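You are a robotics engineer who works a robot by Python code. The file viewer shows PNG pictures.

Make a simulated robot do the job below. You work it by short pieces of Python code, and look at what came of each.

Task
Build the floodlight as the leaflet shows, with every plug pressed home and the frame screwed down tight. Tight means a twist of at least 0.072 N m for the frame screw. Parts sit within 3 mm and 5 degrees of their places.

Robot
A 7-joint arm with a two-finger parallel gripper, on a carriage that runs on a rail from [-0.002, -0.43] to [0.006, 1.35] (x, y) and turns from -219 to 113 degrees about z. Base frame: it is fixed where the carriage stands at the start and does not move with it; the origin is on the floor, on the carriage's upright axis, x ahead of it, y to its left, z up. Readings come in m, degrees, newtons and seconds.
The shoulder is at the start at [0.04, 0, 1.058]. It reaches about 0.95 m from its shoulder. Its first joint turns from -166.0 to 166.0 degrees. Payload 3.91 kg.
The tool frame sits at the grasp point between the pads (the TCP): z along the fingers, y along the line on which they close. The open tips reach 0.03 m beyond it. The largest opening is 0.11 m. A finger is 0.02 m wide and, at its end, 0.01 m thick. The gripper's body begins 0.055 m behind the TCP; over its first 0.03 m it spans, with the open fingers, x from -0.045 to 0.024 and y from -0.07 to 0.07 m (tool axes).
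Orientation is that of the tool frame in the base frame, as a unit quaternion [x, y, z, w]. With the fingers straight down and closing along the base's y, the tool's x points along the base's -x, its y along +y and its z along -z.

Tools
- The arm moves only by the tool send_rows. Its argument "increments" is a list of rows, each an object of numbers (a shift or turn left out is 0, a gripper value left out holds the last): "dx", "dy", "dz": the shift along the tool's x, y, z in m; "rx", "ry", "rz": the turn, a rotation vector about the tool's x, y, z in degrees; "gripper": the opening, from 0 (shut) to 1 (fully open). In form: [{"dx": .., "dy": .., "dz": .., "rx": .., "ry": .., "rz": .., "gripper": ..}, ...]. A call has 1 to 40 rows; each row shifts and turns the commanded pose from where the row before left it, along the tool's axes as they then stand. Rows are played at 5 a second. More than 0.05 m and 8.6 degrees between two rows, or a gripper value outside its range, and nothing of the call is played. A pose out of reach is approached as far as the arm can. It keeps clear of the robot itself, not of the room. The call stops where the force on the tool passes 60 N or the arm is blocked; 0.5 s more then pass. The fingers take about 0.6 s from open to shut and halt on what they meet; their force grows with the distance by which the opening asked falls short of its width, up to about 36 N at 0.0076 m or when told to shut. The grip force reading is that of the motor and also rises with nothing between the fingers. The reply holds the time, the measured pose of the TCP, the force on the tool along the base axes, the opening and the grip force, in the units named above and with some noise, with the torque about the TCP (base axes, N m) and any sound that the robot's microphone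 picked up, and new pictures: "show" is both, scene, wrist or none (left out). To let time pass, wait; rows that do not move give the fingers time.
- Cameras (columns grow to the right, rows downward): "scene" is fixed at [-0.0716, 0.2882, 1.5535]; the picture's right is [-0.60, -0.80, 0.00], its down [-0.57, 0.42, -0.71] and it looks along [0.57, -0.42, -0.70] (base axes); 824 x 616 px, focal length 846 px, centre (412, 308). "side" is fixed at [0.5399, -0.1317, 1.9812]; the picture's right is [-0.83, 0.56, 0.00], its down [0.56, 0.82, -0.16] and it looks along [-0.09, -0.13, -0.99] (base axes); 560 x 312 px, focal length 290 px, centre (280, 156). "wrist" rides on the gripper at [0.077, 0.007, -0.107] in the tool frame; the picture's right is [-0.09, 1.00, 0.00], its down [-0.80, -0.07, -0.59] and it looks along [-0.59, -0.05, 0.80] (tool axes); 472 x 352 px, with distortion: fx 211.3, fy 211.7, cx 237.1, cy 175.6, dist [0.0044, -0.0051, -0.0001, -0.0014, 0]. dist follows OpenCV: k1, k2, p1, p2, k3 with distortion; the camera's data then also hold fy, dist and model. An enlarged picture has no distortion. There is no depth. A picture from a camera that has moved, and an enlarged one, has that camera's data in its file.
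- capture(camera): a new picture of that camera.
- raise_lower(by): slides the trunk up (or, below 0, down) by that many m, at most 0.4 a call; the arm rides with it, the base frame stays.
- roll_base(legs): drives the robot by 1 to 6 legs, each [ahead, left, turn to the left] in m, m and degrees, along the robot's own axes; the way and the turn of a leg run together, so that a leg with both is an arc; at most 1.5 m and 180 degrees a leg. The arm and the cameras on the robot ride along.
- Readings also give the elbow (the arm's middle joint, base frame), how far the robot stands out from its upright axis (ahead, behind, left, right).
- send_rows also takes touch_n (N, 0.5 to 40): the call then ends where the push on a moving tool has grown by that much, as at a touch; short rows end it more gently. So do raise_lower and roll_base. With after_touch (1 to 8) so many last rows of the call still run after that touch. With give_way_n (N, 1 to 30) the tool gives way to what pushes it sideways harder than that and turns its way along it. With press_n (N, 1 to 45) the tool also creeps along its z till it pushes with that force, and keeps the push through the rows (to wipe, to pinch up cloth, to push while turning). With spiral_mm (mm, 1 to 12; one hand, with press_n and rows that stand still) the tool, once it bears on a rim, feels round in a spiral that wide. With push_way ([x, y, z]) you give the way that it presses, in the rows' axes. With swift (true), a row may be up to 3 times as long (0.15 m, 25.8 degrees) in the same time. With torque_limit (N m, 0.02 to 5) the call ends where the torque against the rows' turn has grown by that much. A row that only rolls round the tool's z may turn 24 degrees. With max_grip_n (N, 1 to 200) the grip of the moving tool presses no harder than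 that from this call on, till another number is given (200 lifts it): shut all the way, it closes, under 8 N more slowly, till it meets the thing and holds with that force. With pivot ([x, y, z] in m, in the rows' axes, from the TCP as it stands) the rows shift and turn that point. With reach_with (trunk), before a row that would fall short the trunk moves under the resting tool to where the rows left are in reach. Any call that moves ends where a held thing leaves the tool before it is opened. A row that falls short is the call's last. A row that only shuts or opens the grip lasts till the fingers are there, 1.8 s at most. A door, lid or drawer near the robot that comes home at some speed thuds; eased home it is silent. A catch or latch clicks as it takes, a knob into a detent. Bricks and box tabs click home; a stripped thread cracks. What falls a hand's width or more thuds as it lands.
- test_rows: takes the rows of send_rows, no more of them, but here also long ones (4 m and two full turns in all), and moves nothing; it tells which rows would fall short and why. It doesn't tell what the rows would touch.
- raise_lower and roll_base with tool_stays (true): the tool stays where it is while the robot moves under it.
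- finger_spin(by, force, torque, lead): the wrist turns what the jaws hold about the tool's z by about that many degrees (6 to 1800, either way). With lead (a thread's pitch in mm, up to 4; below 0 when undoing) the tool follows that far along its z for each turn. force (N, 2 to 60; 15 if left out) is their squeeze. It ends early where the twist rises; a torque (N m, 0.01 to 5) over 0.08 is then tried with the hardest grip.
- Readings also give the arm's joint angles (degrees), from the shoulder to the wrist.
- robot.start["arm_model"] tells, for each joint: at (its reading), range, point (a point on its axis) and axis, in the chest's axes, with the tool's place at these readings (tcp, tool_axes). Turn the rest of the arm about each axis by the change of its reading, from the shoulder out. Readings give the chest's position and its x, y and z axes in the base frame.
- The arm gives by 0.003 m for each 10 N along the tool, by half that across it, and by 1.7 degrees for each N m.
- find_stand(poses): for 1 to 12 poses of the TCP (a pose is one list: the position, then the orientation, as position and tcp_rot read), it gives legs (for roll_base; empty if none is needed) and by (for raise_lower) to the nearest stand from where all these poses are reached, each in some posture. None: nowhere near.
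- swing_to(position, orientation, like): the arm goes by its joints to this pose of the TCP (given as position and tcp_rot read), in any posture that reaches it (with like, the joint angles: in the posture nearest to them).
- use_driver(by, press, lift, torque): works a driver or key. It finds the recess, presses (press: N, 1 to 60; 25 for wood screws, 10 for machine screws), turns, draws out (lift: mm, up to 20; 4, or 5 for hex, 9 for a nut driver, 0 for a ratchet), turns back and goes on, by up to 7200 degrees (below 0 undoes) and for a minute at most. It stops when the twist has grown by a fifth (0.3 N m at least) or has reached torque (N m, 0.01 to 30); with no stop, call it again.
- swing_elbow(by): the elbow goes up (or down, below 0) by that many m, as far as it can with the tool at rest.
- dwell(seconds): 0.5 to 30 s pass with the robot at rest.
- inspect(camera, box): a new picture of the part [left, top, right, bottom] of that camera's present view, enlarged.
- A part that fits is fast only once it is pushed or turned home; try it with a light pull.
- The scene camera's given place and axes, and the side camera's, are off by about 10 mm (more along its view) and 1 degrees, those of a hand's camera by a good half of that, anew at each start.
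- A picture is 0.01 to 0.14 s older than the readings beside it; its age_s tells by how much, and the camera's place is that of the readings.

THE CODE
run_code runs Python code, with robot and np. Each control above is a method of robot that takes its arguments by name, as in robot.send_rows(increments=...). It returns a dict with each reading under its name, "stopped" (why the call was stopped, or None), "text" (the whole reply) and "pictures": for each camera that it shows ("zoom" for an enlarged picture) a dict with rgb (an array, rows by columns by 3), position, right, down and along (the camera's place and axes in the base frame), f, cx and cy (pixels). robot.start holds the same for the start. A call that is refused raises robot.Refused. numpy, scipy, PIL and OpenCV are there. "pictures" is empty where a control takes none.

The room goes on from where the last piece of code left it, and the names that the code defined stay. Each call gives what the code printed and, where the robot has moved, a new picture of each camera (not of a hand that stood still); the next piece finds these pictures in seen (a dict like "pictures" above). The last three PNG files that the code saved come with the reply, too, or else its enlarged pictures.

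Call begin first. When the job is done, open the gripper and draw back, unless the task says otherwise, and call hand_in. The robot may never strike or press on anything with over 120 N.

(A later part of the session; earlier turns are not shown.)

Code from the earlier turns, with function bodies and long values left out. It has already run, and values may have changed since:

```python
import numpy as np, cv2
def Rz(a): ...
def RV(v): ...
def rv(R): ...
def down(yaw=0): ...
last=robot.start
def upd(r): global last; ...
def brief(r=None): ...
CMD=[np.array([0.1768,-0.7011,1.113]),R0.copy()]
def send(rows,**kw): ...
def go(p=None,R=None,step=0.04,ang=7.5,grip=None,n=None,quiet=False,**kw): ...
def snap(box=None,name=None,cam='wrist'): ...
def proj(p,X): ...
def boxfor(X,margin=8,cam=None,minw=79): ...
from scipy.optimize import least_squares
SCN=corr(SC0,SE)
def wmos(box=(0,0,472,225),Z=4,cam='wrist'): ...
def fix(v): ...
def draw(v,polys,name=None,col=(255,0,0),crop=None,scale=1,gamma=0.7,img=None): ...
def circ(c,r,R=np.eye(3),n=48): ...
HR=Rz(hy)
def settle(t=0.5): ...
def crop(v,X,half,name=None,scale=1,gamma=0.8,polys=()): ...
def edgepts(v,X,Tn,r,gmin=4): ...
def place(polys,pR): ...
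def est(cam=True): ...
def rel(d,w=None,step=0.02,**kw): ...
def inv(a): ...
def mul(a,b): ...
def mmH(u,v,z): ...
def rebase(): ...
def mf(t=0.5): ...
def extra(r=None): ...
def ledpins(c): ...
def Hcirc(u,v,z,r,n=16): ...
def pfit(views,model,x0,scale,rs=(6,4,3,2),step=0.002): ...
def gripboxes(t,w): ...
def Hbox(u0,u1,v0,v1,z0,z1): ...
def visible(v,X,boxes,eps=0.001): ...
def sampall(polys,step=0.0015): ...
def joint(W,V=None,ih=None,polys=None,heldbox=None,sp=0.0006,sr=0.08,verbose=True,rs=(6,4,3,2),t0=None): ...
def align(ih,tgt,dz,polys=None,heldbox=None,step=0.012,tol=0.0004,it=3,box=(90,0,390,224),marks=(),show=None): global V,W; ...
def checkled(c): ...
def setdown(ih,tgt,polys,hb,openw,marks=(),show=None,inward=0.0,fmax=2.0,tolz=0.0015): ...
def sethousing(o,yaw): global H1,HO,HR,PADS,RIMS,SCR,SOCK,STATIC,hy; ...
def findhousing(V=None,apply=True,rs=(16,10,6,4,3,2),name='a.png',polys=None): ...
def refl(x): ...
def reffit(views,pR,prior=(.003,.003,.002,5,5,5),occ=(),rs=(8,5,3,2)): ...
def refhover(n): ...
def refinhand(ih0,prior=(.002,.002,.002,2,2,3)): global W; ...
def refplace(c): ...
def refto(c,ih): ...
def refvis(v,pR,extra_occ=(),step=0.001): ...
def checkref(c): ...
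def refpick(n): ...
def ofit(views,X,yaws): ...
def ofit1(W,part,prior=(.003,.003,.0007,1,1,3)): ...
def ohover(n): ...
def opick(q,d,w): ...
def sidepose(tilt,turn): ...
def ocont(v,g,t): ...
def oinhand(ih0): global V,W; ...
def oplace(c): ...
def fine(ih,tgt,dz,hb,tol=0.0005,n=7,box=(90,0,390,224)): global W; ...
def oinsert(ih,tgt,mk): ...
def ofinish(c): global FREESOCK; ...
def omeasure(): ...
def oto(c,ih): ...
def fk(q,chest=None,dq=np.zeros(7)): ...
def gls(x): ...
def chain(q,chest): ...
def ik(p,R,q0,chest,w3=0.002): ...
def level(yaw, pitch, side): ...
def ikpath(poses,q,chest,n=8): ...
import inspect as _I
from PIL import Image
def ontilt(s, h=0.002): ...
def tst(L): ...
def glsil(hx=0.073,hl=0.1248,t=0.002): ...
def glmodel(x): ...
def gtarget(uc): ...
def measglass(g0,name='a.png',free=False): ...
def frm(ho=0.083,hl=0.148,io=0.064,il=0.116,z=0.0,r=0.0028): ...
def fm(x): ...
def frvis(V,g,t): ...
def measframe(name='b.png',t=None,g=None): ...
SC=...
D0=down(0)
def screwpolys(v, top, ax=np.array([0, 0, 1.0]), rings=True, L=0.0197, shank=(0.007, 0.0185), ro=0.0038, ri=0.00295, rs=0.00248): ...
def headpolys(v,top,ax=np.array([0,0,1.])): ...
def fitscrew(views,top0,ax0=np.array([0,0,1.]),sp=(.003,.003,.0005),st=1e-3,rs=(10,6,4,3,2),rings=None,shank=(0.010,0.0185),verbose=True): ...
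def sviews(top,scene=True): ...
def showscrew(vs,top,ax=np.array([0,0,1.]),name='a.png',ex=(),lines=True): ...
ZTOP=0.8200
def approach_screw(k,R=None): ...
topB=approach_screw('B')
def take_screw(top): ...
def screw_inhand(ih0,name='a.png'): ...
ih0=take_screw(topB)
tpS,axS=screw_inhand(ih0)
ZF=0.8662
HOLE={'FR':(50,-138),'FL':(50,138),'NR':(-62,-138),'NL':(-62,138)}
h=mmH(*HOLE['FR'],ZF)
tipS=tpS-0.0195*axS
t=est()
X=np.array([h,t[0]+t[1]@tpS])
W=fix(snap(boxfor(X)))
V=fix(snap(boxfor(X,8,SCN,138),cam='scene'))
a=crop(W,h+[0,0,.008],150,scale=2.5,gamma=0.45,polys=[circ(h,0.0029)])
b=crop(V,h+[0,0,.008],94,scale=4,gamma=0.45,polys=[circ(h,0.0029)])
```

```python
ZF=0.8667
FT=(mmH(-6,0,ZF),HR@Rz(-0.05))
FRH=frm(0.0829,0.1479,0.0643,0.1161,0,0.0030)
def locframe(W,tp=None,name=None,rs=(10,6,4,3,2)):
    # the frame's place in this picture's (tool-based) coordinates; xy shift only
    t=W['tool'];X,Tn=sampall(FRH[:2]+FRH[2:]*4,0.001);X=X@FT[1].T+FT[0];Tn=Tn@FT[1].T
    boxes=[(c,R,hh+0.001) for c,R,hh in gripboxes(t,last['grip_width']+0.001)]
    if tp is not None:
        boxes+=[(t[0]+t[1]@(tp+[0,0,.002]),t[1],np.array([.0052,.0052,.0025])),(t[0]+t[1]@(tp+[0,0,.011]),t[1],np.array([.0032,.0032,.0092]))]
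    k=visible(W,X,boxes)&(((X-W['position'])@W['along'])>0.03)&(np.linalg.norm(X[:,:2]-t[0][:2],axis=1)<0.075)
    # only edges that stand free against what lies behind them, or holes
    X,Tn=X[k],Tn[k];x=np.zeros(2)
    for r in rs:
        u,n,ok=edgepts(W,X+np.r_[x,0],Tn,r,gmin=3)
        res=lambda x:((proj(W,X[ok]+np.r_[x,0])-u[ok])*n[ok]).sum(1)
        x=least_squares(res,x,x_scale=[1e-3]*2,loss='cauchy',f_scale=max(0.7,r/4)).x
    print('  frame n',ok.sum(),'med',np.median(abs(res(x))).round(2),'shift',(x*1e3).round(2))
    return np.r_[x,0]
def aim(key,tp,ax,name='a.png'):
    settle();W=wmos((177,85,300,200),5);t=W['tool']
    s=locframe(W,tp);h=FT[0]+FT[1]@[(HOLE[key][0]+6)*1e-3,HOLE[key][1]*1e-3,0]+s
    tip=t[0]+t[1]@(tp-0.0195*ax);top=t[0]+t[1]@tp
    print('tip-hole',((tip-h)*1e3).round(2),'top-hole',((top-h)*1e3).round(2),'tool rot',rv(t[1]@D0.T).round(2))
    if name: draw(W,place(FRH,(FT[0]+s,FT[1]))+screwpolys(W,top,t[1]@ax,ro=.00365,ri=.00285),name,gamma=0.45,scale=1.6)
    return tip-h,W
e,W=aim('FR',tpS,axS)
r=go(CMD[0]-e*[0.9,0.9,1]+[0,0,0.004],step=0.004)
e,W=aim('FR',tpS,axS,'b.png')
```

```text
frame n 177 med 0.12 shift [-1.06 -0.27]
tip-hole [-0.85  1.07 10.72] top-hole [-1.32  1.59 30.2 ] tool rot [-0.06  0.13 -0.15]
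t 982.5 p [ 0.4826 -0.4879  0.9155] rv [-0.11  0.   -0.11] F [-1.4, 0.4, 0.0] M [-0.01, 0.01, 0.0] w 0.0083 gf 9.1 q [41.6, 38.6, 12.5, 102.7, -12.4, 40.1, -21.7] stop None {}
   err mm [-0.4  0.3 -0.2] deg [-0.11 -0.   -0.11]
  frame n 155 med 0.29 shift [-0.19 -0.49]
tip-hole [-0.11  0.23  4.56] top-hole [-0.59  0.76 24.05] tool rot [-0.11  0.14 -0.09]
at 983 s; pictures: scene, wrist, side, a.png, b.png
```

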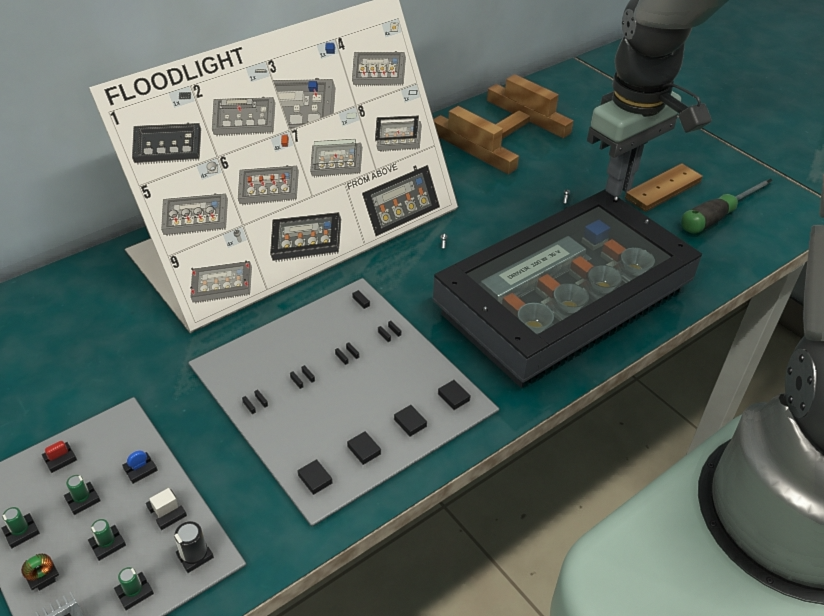

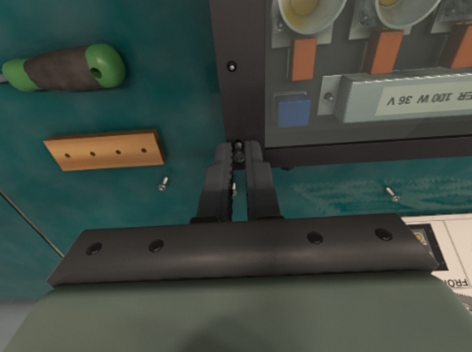

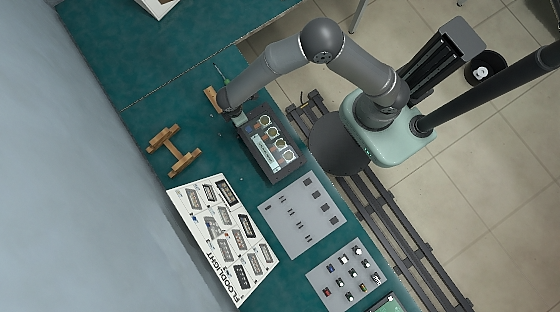

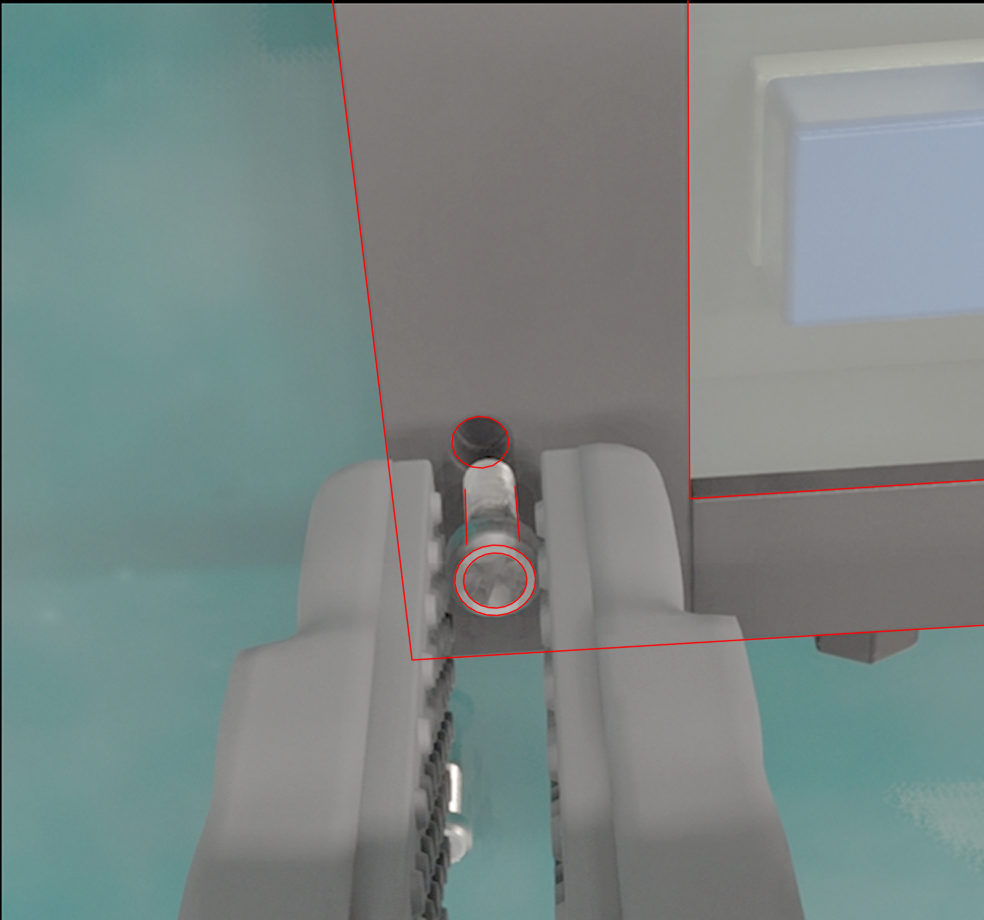

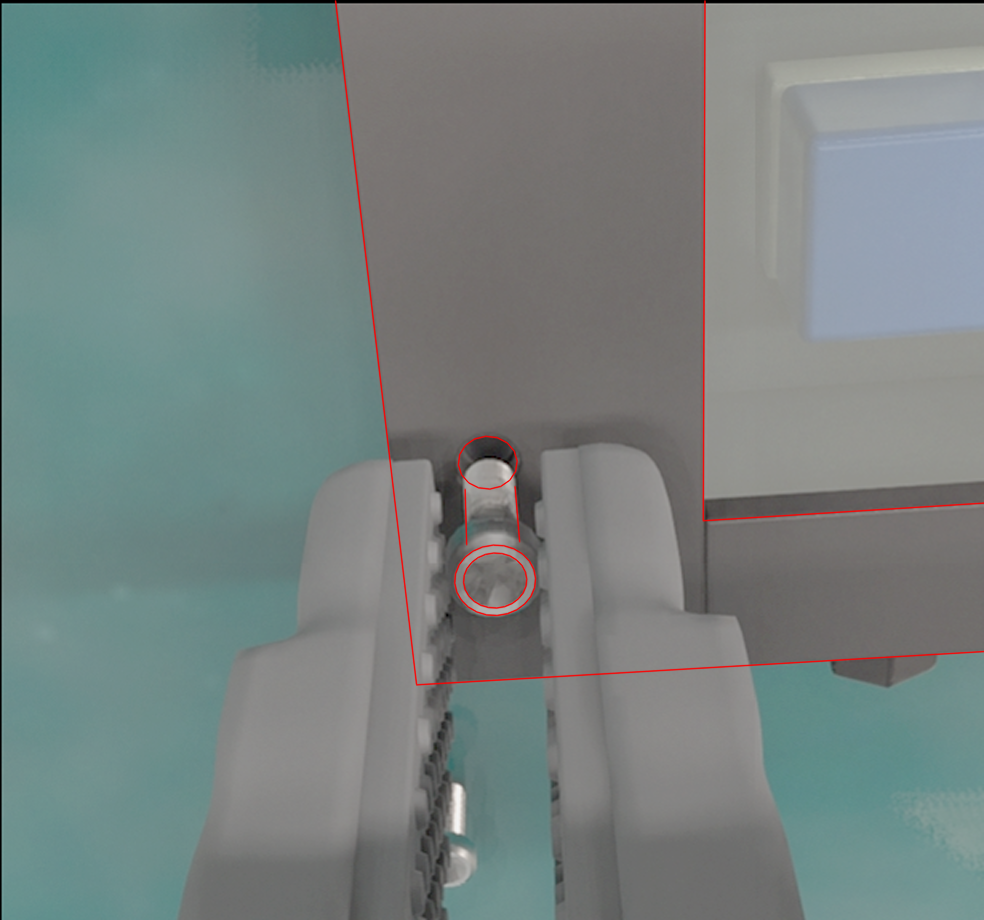

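```python
def insert(key,tp,ax,n=14,fmax=1.5):
    h=mmH(*HOLE[key],ZF)
    for i in range(n):
        r=rel([0,0,-0.001],quiet=True);x=extra();f=mf();t=est(False);tip=t[0]+t[1]@(tp-0.0195*ax)
        print(i,((tip-h)*1e3).round(1),f.round(2),last['grip_width'],last['finger_force'],x,extra())
        if r['stopped'] or f[2]>fmax or np.linalg.norm(f[:2])>3: break
r=rel([0.0001,-0.0003,-0.003],quiet=True)
insert('FR',tpS,axS,10)
e,W=aim('FR',tpS,axS)
```

```text
0 [-0.3 -0.9  0.5] [ 0.06  0.04 -0.01] 0.0083 8.7 [] []
1 [-0.7 -0.7 -1.1] [ 0.27 -0.16  0.21] 0.0083 9.1 [] []
2 [-0.7 -0.6 -1.8] [-0.19  0.19  0.17] 0.0083 9.3 [] []
3 [-1.1 -1.6 -1.8] [-0.21  0.37  0.13] 0.0083 8.9 [] []
4 [-0.6 -1.6 -3.4] [ 0.09 -0.31 -0.15] 0.0083 8.8 [] []
5 [-0.8 -1.4 -4.4] [-0.44  0.03 -0.05] 0.0083 9.1 [] []
6 [-0.8 -1.4 -5.3] [ 0.19  0.36 -0.4 ] 0.0083 9.7 [] []
7 [-0.8 -1.4 -5.3] [-0.35  0.49 -0.07] 0.0083 9.5 [] []
8 [-1.1 -1.  -7.6] [ 0.03 -0.11  0.28] 0.0083 9.0 [] []
9 [-1.  -0.4 -8.2] [ 0.04 -0.11  0.3 ] 0.0083 8.5 [] []
  frame n 122 med 0.27 shift [-0.87 -0.1 ]
tip-hole [ 0.39 -0.27 -8.34] top-hole [-0.09  0.26 11.15] tool rot [-0.08  0.14 -0.08]
at 994 s; pictures: scene, wrist, side, a.png
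```

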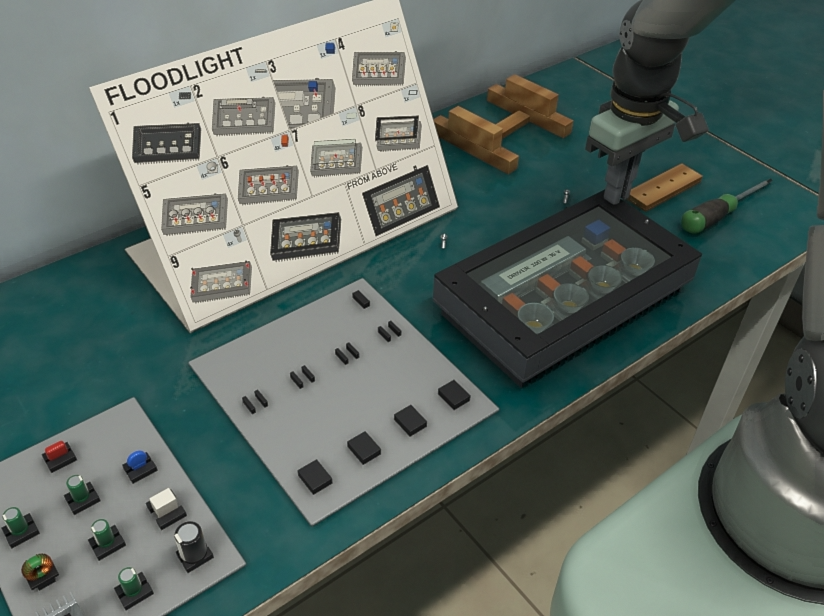

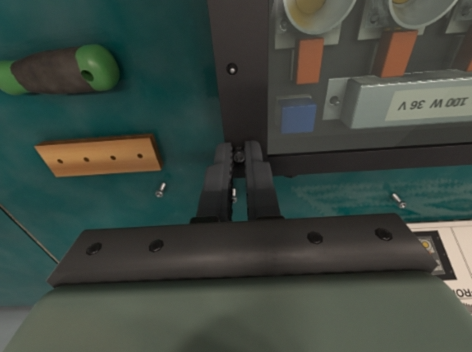

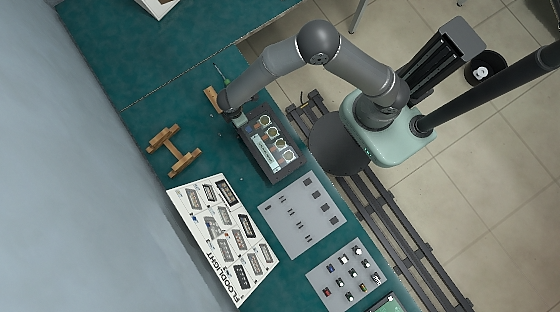

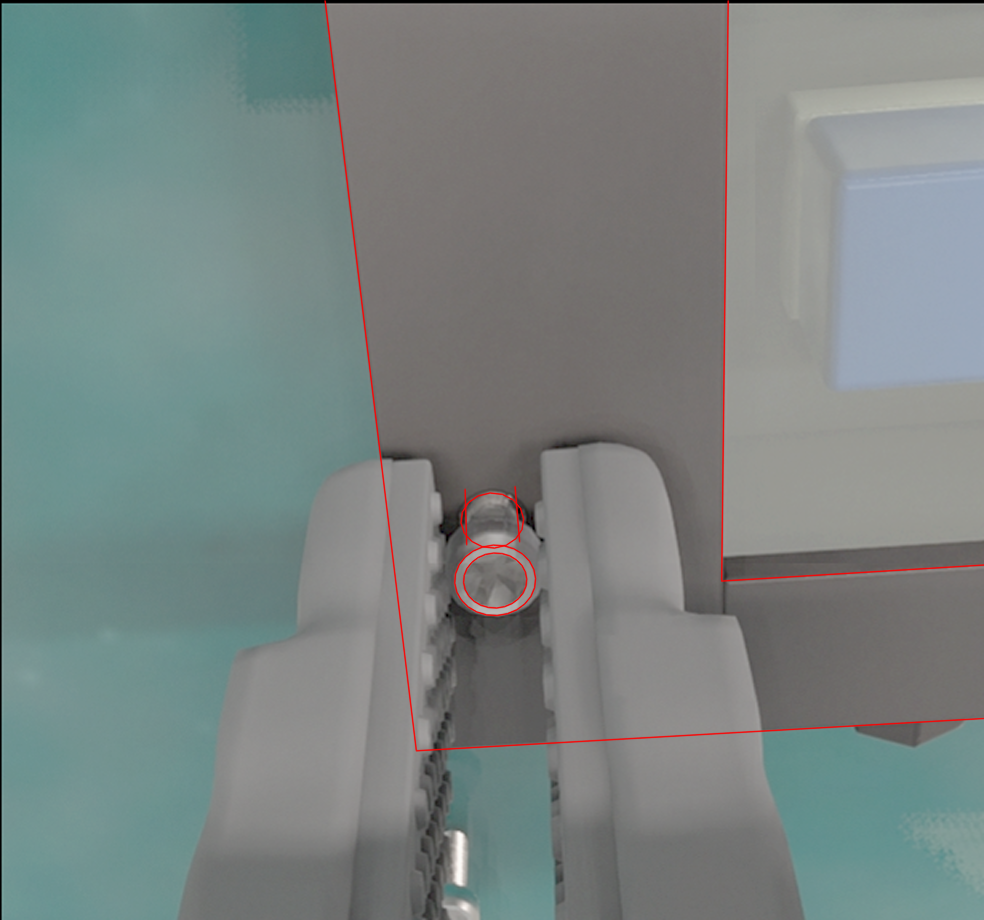

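```python
insert('FR',tpS,axS,4,fmax=1.2)
e,W=aim('FR',tpS,axS)
```

```text
0 [-0.6 -0.4 -9.1] [ 0.27 -0.27  0.25] 0.0083 8.7 [] []
1 [ -0.7  -0.6 -10.8] [ 0.52 -0.01  0.22] 0.0083 9.3 [] []
2 [ -0.6  -0.  -12.2] [ 0.33  0.27 -0.9 ] 0.0083 8.9 [] []
3 [ -0.8  -0.5 -12.1] [1.25 2.16 2.73] 0.0083 9.2 [] []
  frame n 121 med 0.29 shift [-1.45 -0.15]
tip-hole [  0.99  -0.12 -12.4 ] top-hole [0.48 0.37 7.09] tool rot [ 0.02  0.04 -0.12]
at 998 s; pictures: scene, wrist, side, a.png
```

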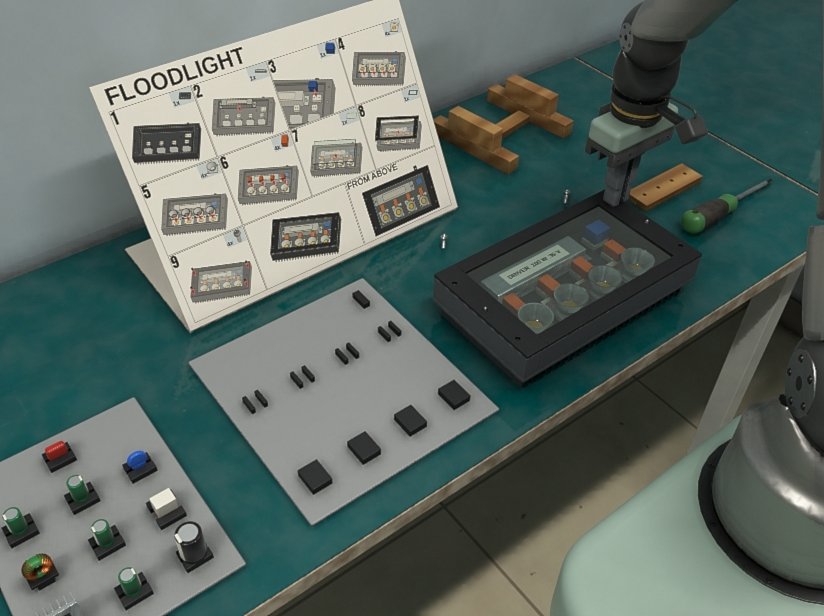

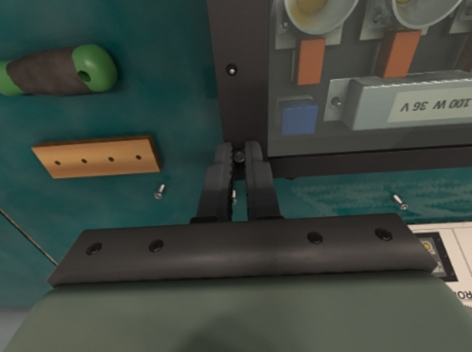

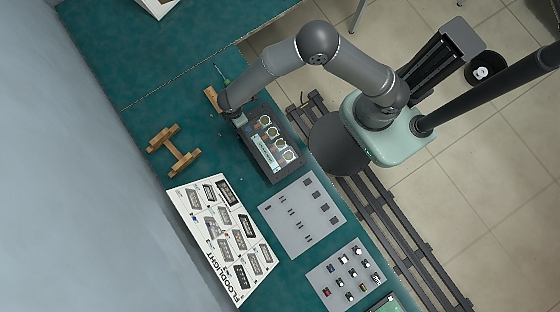

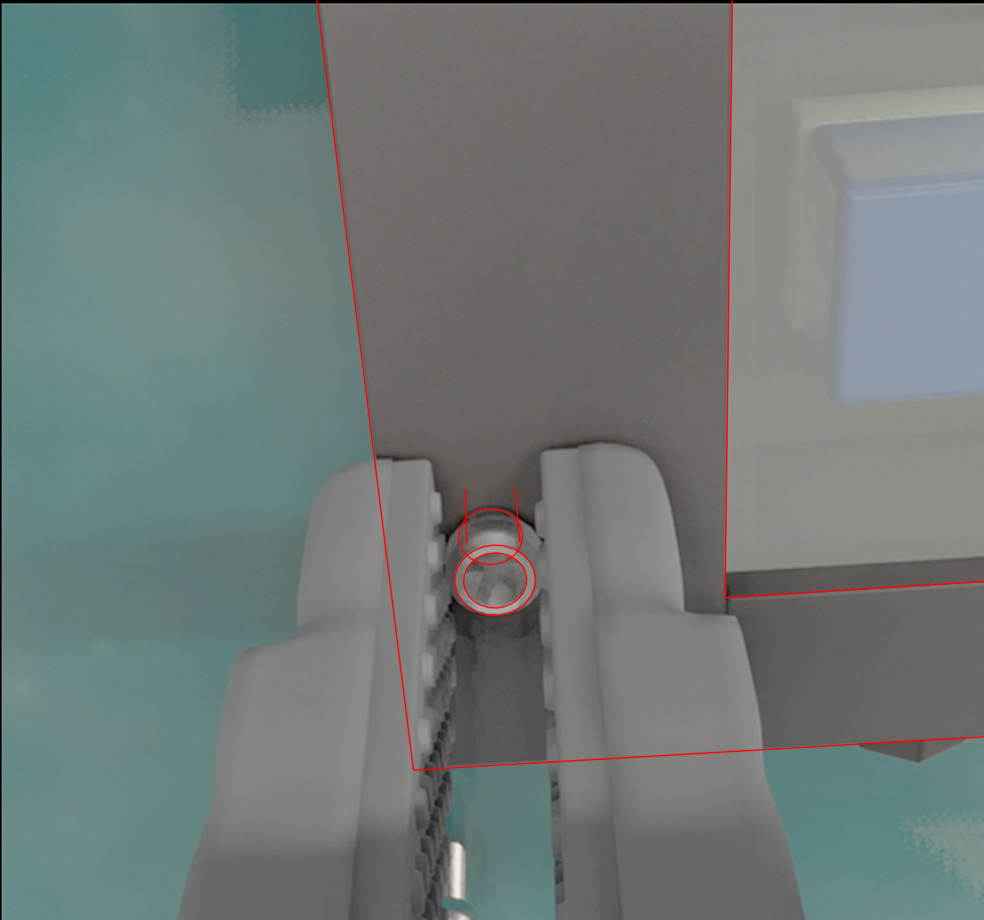

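```python
r=upd(robot.finger_spin(by=360,force=12,lead=0.8,torque=0.08));print(r['text']);rebase()
print(mf(),last['moment'])
def lookscrew(key,z=0.007,name='a.png'):
    h=mmH(*HOLE[key],ZF);X=np.array([h,h+[0,0,z]])
    W=fix(snap(boxfor(X)));V=fix(snap(boxfor(X,8,SCN,138),cam='scene'))
    a=crop(W,h+[0,0,.004],125,scale=2.8,gamma=0.5);b=crop(V,h+[0,0,.004],87.5,scale=4,gamma=0.5)
    Image.fromarray(np.hstack([a[:690],b[:690]])).save(name);return W,V
W,V=lookscrew('FR')
```

```text
time: 1014.5
position: [0.4826, -0.4874, 0.8982]
tcp_rot: [1.0, 0.0, 0.002, -0.001]
ft_force: [0.4, 0.3, 1.0]
mean force: [0.16, -0.17, 0.16]
moment: [0.0, 0.01, 0.01]
grip_width: 0.0157
finger_force: 0.1
joint angles: [6.4, 45.5, -35.0, 102.7, 36.7, 43.7, 119.5]
elbow: [0.3274, -0.2662, 1.3437]
trunk travel left (down, up): [-0.544, 0.046]
robot x, y, heading: [-0.0002, -0.2139, 0.5]
stands out: [0.584, 0.209, 1.775, 0.427]
chest position: [-0.0017, -0.2139, 1.0987]
chest axes: [[1.0, 0.0077, 0.0], [-0.0077, 1.0, 0.0], [0.0, 0.0, 1.0]]
fingers rolled: 360.0
strokes: 3
[ 0.52  0.18 -0.08] [0.0, 0.02, 0.0]
crop origin 119 70 scale 2.8
crop origin 324 218 scale 4
at 1016 s; pictures: scene, wrist, side, a.png
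```

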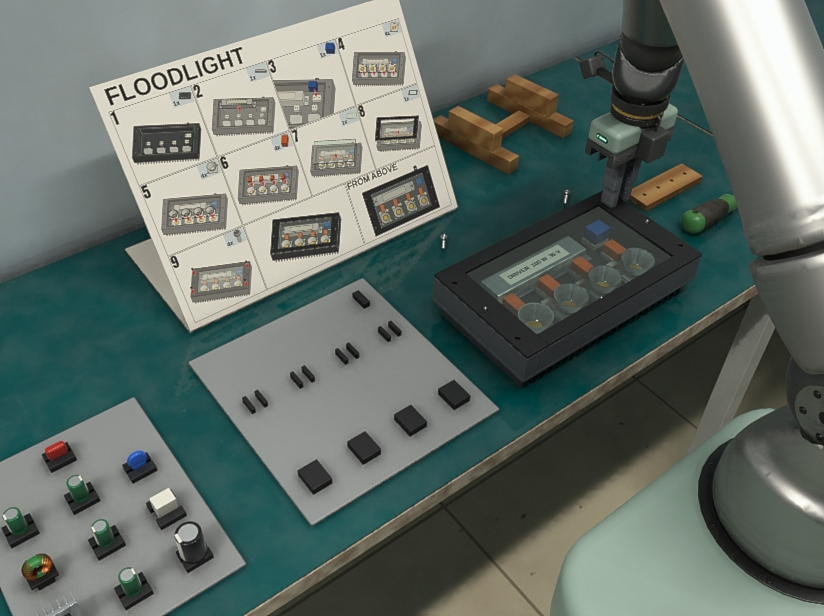

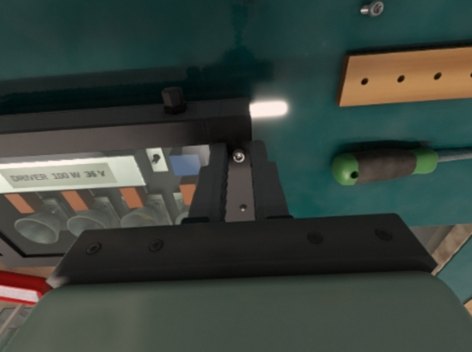

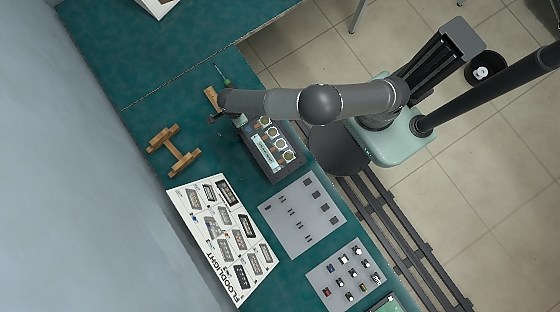

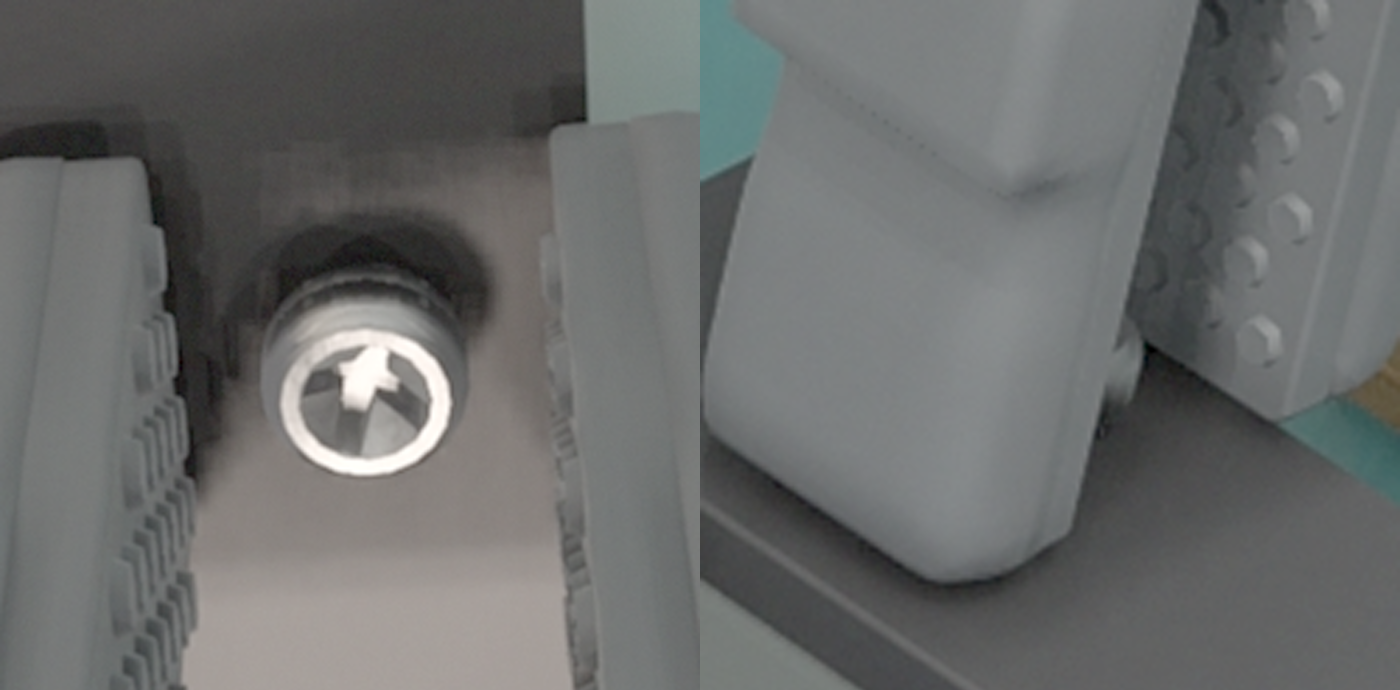

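```python
def headheight(key,z0=0.006,name='a.png',wrist=True):
    h=FT[0]+FT[1]@[(HOLE[key][0]+6)*1e-3,HOLE[key][1]*1e-3,0]
    X=np.array([h,h+[0,0,0.007]]);V=fix(snap(boxfor(X,8,SCN,138),cam='scene'))
    best_=None
    for z in np.arange(0.003,0.0085,0.0001):
        P=[circ(h+[0,0,z],0.00365,n=48),circ(h+[0,0,z],0.00285,n=48)];Xs,Tn=sampall(P,0.001) if False else (np.vstack([p[:-1] for p in P]),np.vstack([np.diff(p,axis=0) for p in P]))
        Tn=Tn/np.linalg.norm(Tn,axis=1)[:,None];u,n,ok=edgepts(V,Xs,Tn,2,gmin=6)
        e=((proj(V,Xs)-u)*n).sum(1);s=(ok*np.exp(-0.5*(e/0.8)**2)).sum()
        if best_ is None or s>best_[0]: best_=(s,z)
    z=best_[1];print('head top above frame mm',round(z*1e3,2),'score',round(best_[0]))
    ims=[crop(V,h+[0,0,.003],50,scale=7,gamma=0.5,polys=[circ(h+[0,0,z],0.00365),circ(h+[0,0,z],0.00285)]),crop(V,h+[0,0,.003],50,scale=7,gamma=0.5)]
    if wrist:
        W=fix(snap(boxfor(X)));ims.append(crop(W,h+[0,0,.004],70,scale=5,gamma=0.5))
    Image.fromarray(np.hstack([i[:690] for i in ims])).save(name);return z
r=rel([0,0,0.02],step=0.007)
r=go(R=down(90),ang=8);r=go(R=D0,ang=8)
z=headheight('FR')
```

```text
t 1016.6 p [ 0.4817 -0.4885  0.9188] rv [   0.36    0.18 -180.  ] F [1.1, 0.1, -0.7] M [-0.01, -0.01, -0.04] w 0.0157 gf 0.0 q [5.3, 43.6, -36.4, 102.6, 35.3, 45.7, 120.6] stop None {}
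   err mm [-0.8 -0.6  0.9] deg [-0.04 -0.08 -0.05]
t 1019.3 p [ 0.4835 -0.4889  0.9174] rv [  0.13   0.13 103.07] F [-0.2, -1.0, -0.2] M [0.01, -0.02, -0.03] w 0.0157 gf 0.0 q [-17.4, 85.6, -89.2, 102.3, 85.7, 88.4, 172.6] stop None {}
   err mm [ 1.  -1.  -0.5] deg [ 0.    0.16 13.07]
t 1019.6 p [ 0.4832 -0.4891  0.9174] rv [  0.13   0.13 103.07] F [-0.2, -0.3, -0.1] M [0.01, -0.02, 0.02] w 0.0157 gf 0.0 q [-17.3, 85.6, -89.2, 102.3, 85.6, 88.4, 172.5] stop None {}
   err mm [ 0.7 -1.2 -0.5] deg [  0.13   0.13 103.07]
head top above frame mm 3.0 score 0
crop origin 361 259 scale 7
crop origin 361 259 scale 7
crop origin 174 124 scale 5
at 1020 s; pictures: scene, wrist, side
```

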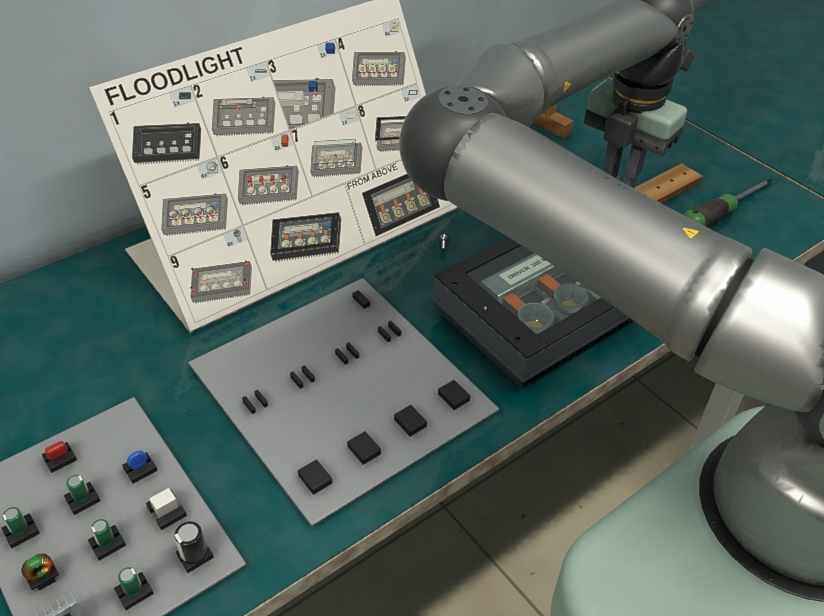

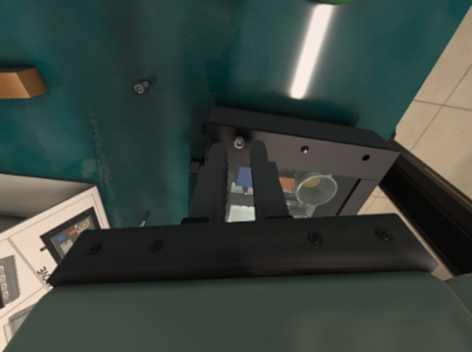

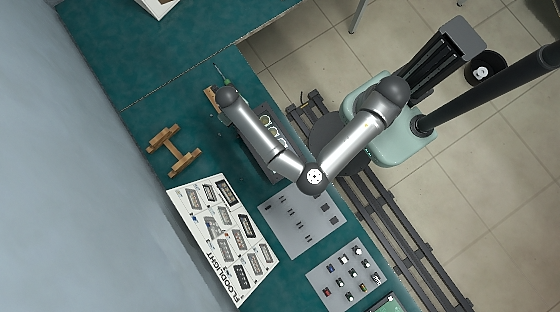

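```python
rebase();print(last['text'])
r=rel([0,0,0.03],step=0.01)
for yw in(140,180,230,280,330,360):
    r=go(R=down(yw),ang=6)
print(last['text'])
```

```text
time: 1020.1
position: [0.483, -0.4892, 0.9173]
tcp_rot: [0.783, -0.622, -0.002, 0.0]
ft_force: [1.0, -0.1, -0.9]
mean force: [-0.09, 0.08, 0.17]
moment: [-0.03, -0.01, -0.02]
grip_width: 0.0157
finger_force: 0.1
joint angles: [-17.3, 85.5, -89.2, 102.3, 85.6, 88.4, 172.5]
elbow: [0.4132, -0.1299, 1.1305]
trunk travel left (down, up): [-0.544, 0.046]
robot x, y, heading: [-0.0002, -0.2139, 0.5]
stands out: [0.542, 0.209, 1.775, 0.427]
chest position: [0.0008, -0.2137, 1.1027]
chest axes: [[1.0, 0.0077, 0.0], [-0.0077, 1.0, 0.0], [0.0, 0.0, 1.0]]
t 1021.2 p [ 0.4836 -0.4878  0.9471] rv [  0.26   0.   103.07] F [-0.5, 0.1, -0.7] M [-0.02, -0.02, -0.01] w 0.0157 gf 0.1 q [-17.3, 85.3, -93.8, 101.8, 84.3, 92.8, 172.5] stop None {}
   err mm [-0.3  0.6 -1.1] deg [ 0.03 -0.02  0.04]
t 1023.0 p [ 0.483  -0.4882  0.9476] rv [ -0.15   0.3  139.87] F [0.6, 0.1, -0.8] M [-0.03, -0.01, -0.02] w 0.0157 gf 0.1 q [-17.4, 84.5, -92.9, 102.1, 84.0, 91.4, 135.7] stop None {}
   err mm [-0.9  0.2 -0.6] deg [-0.25 -0.03 -0.13]
t 1024.7 p [ 0.4835 -0.4878  0.9497] rv [ -0.36   0.18 179.77] F [0.2, -0.5, -0.4] M [-0.02, 0.01, 0.01] w 0.0157 gf 0.0 q [-17.5, 83.4, -91.8, 102.2, 83.4, 90.2, 95.8] stop None {}
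   err mm [-0.4  0.6  1.5] deg [-0.11 -0.23 -0.23]
t 1026.8 p [ 0.483  -0.4873  0.9497] rv [   0.43   -0.14 -130.1 ] F [0.0, -0.3, 0.5] M [-0.04, 0.01, 0.0] w 0.0157 gf 0.0 q [-17.5, 80.9, -90.5, 102.2, 81.3, 88.6, 45.9] stop None {}
   err mm [-0.9  1.1  1.5] deg [ 0.04 -0.36 -0.1 ]
t 1029.0 p [ 0.4831 -0.4877  0.9494] rv [ -0.12  -0.25 -79.86] F [-0.5, 0.4, -0.5] M [0.0, 0.02, 0.03] w 0.0157 gf 0.1 q [-17.5, 78.4, -88.1, 102.2, 79.2, 85.6, -3.9] stop None {}
   err mm [-0.8  0.7  1.2] deg [-0.24 -0.1   0.14]
t 1031.2 p [ 0.4829 -0.4876  0.9479] rv [ -0.12  -0.23 -29.8 ] F [0.9, 0.8, 0.1] M [0.01, 0.0, 0.03] w 0.0157 gf 0.0 q [-17.4, 75.9, -85.7, 102.2, 77.2, 82.8, -53.3] stop None {}
   err mm [-1.   0.8 -0.3] deg [-0.17 -0.19  0.2 ]
t 1032.6 p [ 0.4814 -0.488   0.9488] rv [ 0.   -0.23  0.  ] F [-0.1, 0.9, 0.7] M [0.02, -0.01, -0.01] w 0.0157 gf 0.0 q [-17.1, 73.6, -83.6, 102.3, 75.3, 80.5, -82.6] stop None {}
   err mm [-2.5  0.4  0.6] deg [-0.   -0.23  0.  ]
time: 1032.6
position: [0.4814, -0.488, 0.9488]
tcp_rot: [0.0, 1.0, 0.0, 0.002]
ft_force: [-0.1, 0.9, 0.7]
moment: [0.02, -0.01, -0.01]
grip_width: 0.0157
finger_force: 0.0
joint angles: [-17.1, 73.6, -83.6, 102.3, 75.3, 80.5, -82.6]
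elbow: [0.3957, -0.1414, 1.2022]
joints allow a turn about the tool's z of: [250.0, -190.0]
trunk travel left (down, up): [-0.544, 0.046]
robot x, y, heading: [-0.0002, -0.2139, 0.5]
stands out: [0.526, 0.209, 1.775, 0.427]
chest position: [-0.0016, -0.2137, 1.1004]
chest axes: [[1.0, 0.0077, 0.0001], [-0.0077, 1.0, 0.0], [-0.0001, 0.0, 1.0]]
at 1033 s; pictures: scene, wrist, side
```

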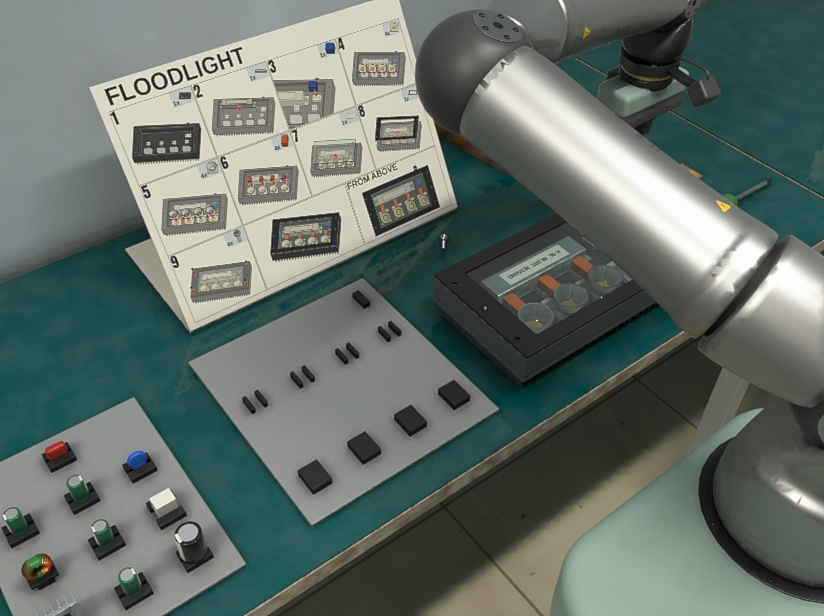

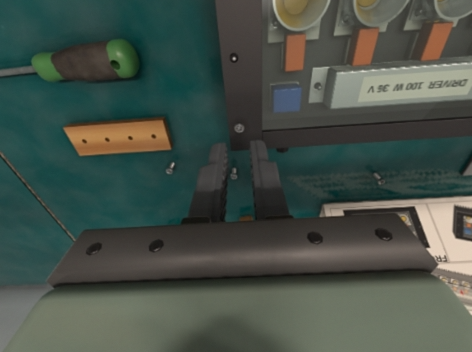

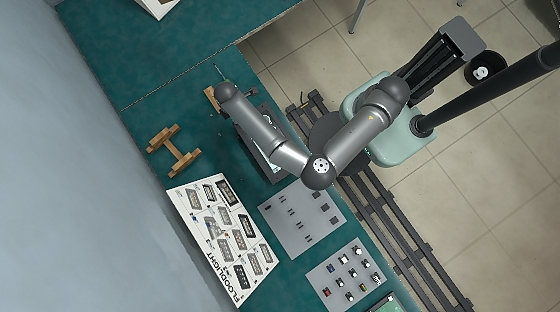

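```python
r=upd(robot.swing_elbow(by=0.25));print(r['text']);rebase()
z=headheight('FR')
```

```text
time: 1034.8
position: [0.4814, -0.4885, 0.9485]
tcp_rot: [0.0, 1.0, 0.0, 0.002]
ft_force: [0.6, -1.2, -0.2]
moment: [-0.02, -0.03, 0.02]
grip_width: 0.0157
finger_force: 0.0
joint angles: [20.0, 35.6, -16.2, 102.2, 13.6, 44.0, -42.7]
elbow: [0.2682, -0.3069, 1.3869]
out of reach, approached as far as the arm can: row 1
trunk travel left (down, up): [-0.544, 0.046]
robot x, y, heading: [-0.0002, -0.2138, 0.5]
stands out: [0.54, 0.209, 1.775, 0.427]
chest position: [-0.0008, -0.2137, 1.0979]
chest axes: [[1.0, 0.0077, 0.0002], [-0.0077, 1.0, 0.0002], [-0.0002, -0.0002, 1.0]]
head top above frame mm 6.3 score 50
crop origin 361 259 scale 7
crop origin 361 259 scale 7
crop origin 173 121 scale 5
at 1035 s; pictures: scene, wrist, side
```

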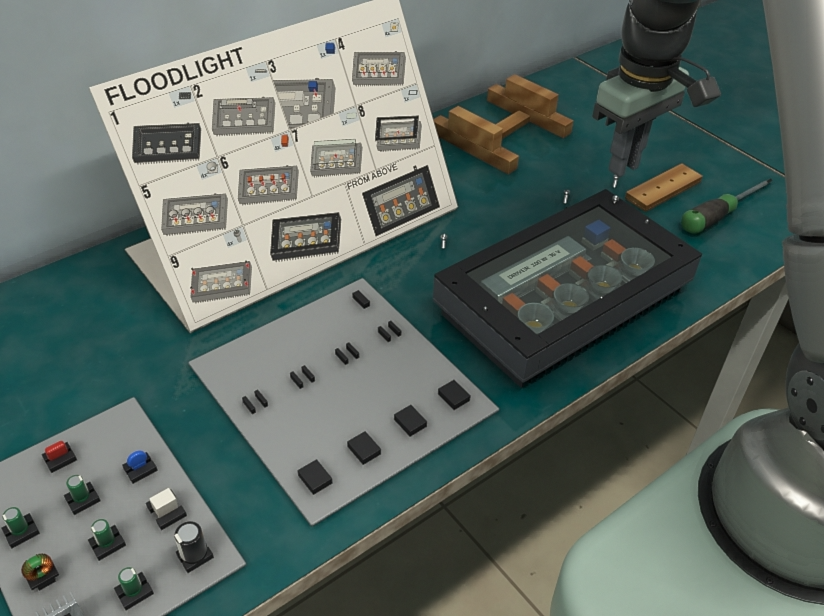

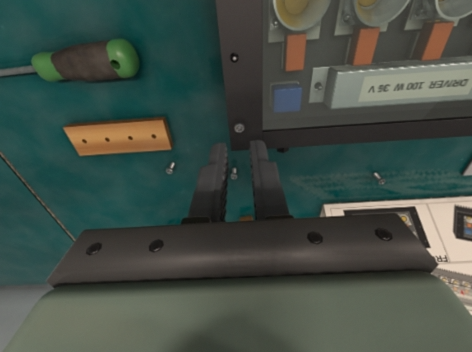

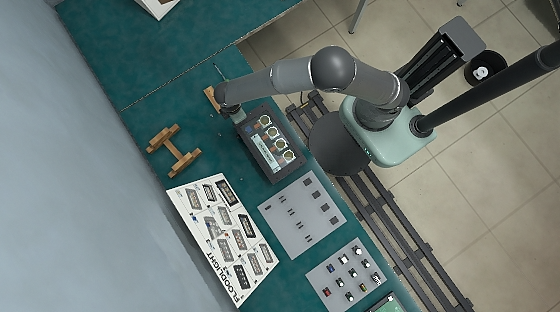

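```python
src=_I.getsource(headheight).replace("Image.fromarray(np.hstack([i[:690] for i in ims])).save(name)","Image.fromarray(cv2.resize(np.hstack([i[:690] for i in ims]),None,fx=0.65,fy=0.65,interpolation=cv2.INTER_AREA)).save(name)")
exec(src)
z=headheight('FR')
```

```text
head top above frame mm 6.3 score 50
crop origin 361 259 scale 7
crop origin 361 259 scale 7
crop origin 173 121 scale 5
at 1035 s; pictures: a.png
```

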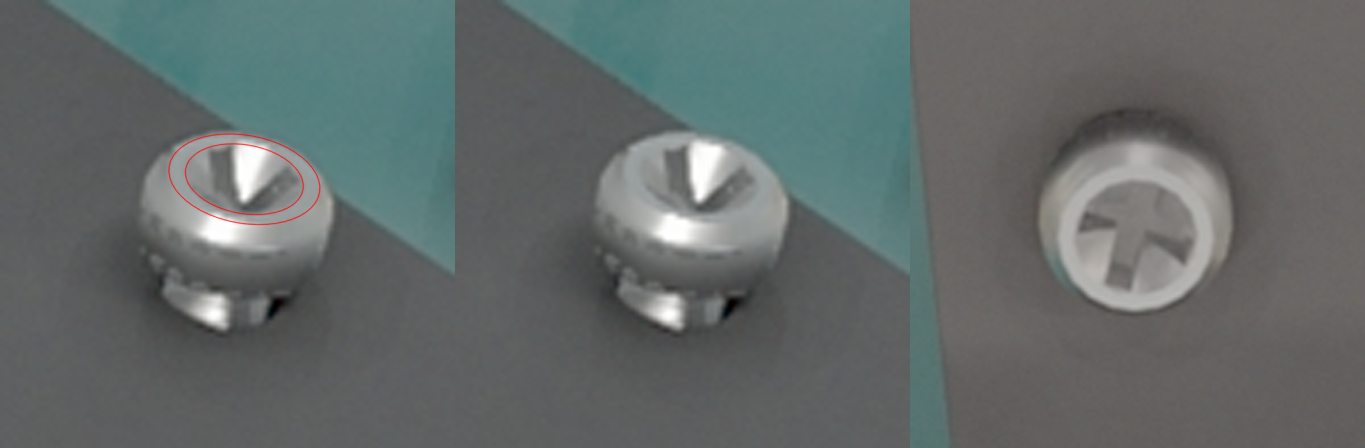

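```python
def yawnow(R=None):
    R=CMD[1] if R is None else R;return np.degrees(np.arctan2(-R[1,0],-R[0,0]))
def unwind(yw=0):
    y0=yawnow();d=(yw-y0)%360;q7=last['joint angles'][6]
    d=min((d,d-360),key=lambda d:abs(q7-d));n=max(1,int(np.ceil(abs(d)/80)))
    for i in range(1,n+1): go(R=down(y0+d*i/n),ang=8,quiet=True)
    brief()
r=go(np.r_[SC['C'],0.94],D0,step=0.02,grip=0.02/0.11)
topC=approach_screw('C')
```

```text
t 1036.7 p [ 0.58   -0.4988  0.9399] rv [ 0.   -0.11  0.  ] F [0.7, -0.6, -0.6] M [0.0, 0.0, -0.01] w 0.0199 gf 0.0 q [18.8, 47.4, -15.2, 80.7, 13.9, 53.7, -37.1] stop None {}
   err mm [ 2.4  3.  -0.1] deg [ 0.   -0.11  0.  ]
  screw n [72] med 0.17 shift [-0.14 -0.84 -0.  ] tilt [-0.  0.]
hover offset [-0.95 -0.95] top [ 0.5775 -0.5026  0.82  ]
  screw n [76] med 0.16 shift [0.99 0.74 0.  ] tilt [ 0. -0.]
offset [-0.14 -0.37 -0.12] rot [ 0.01 -0.19  0.04]
at 1041 s; pictures: scene, wrist, side, a.png
```

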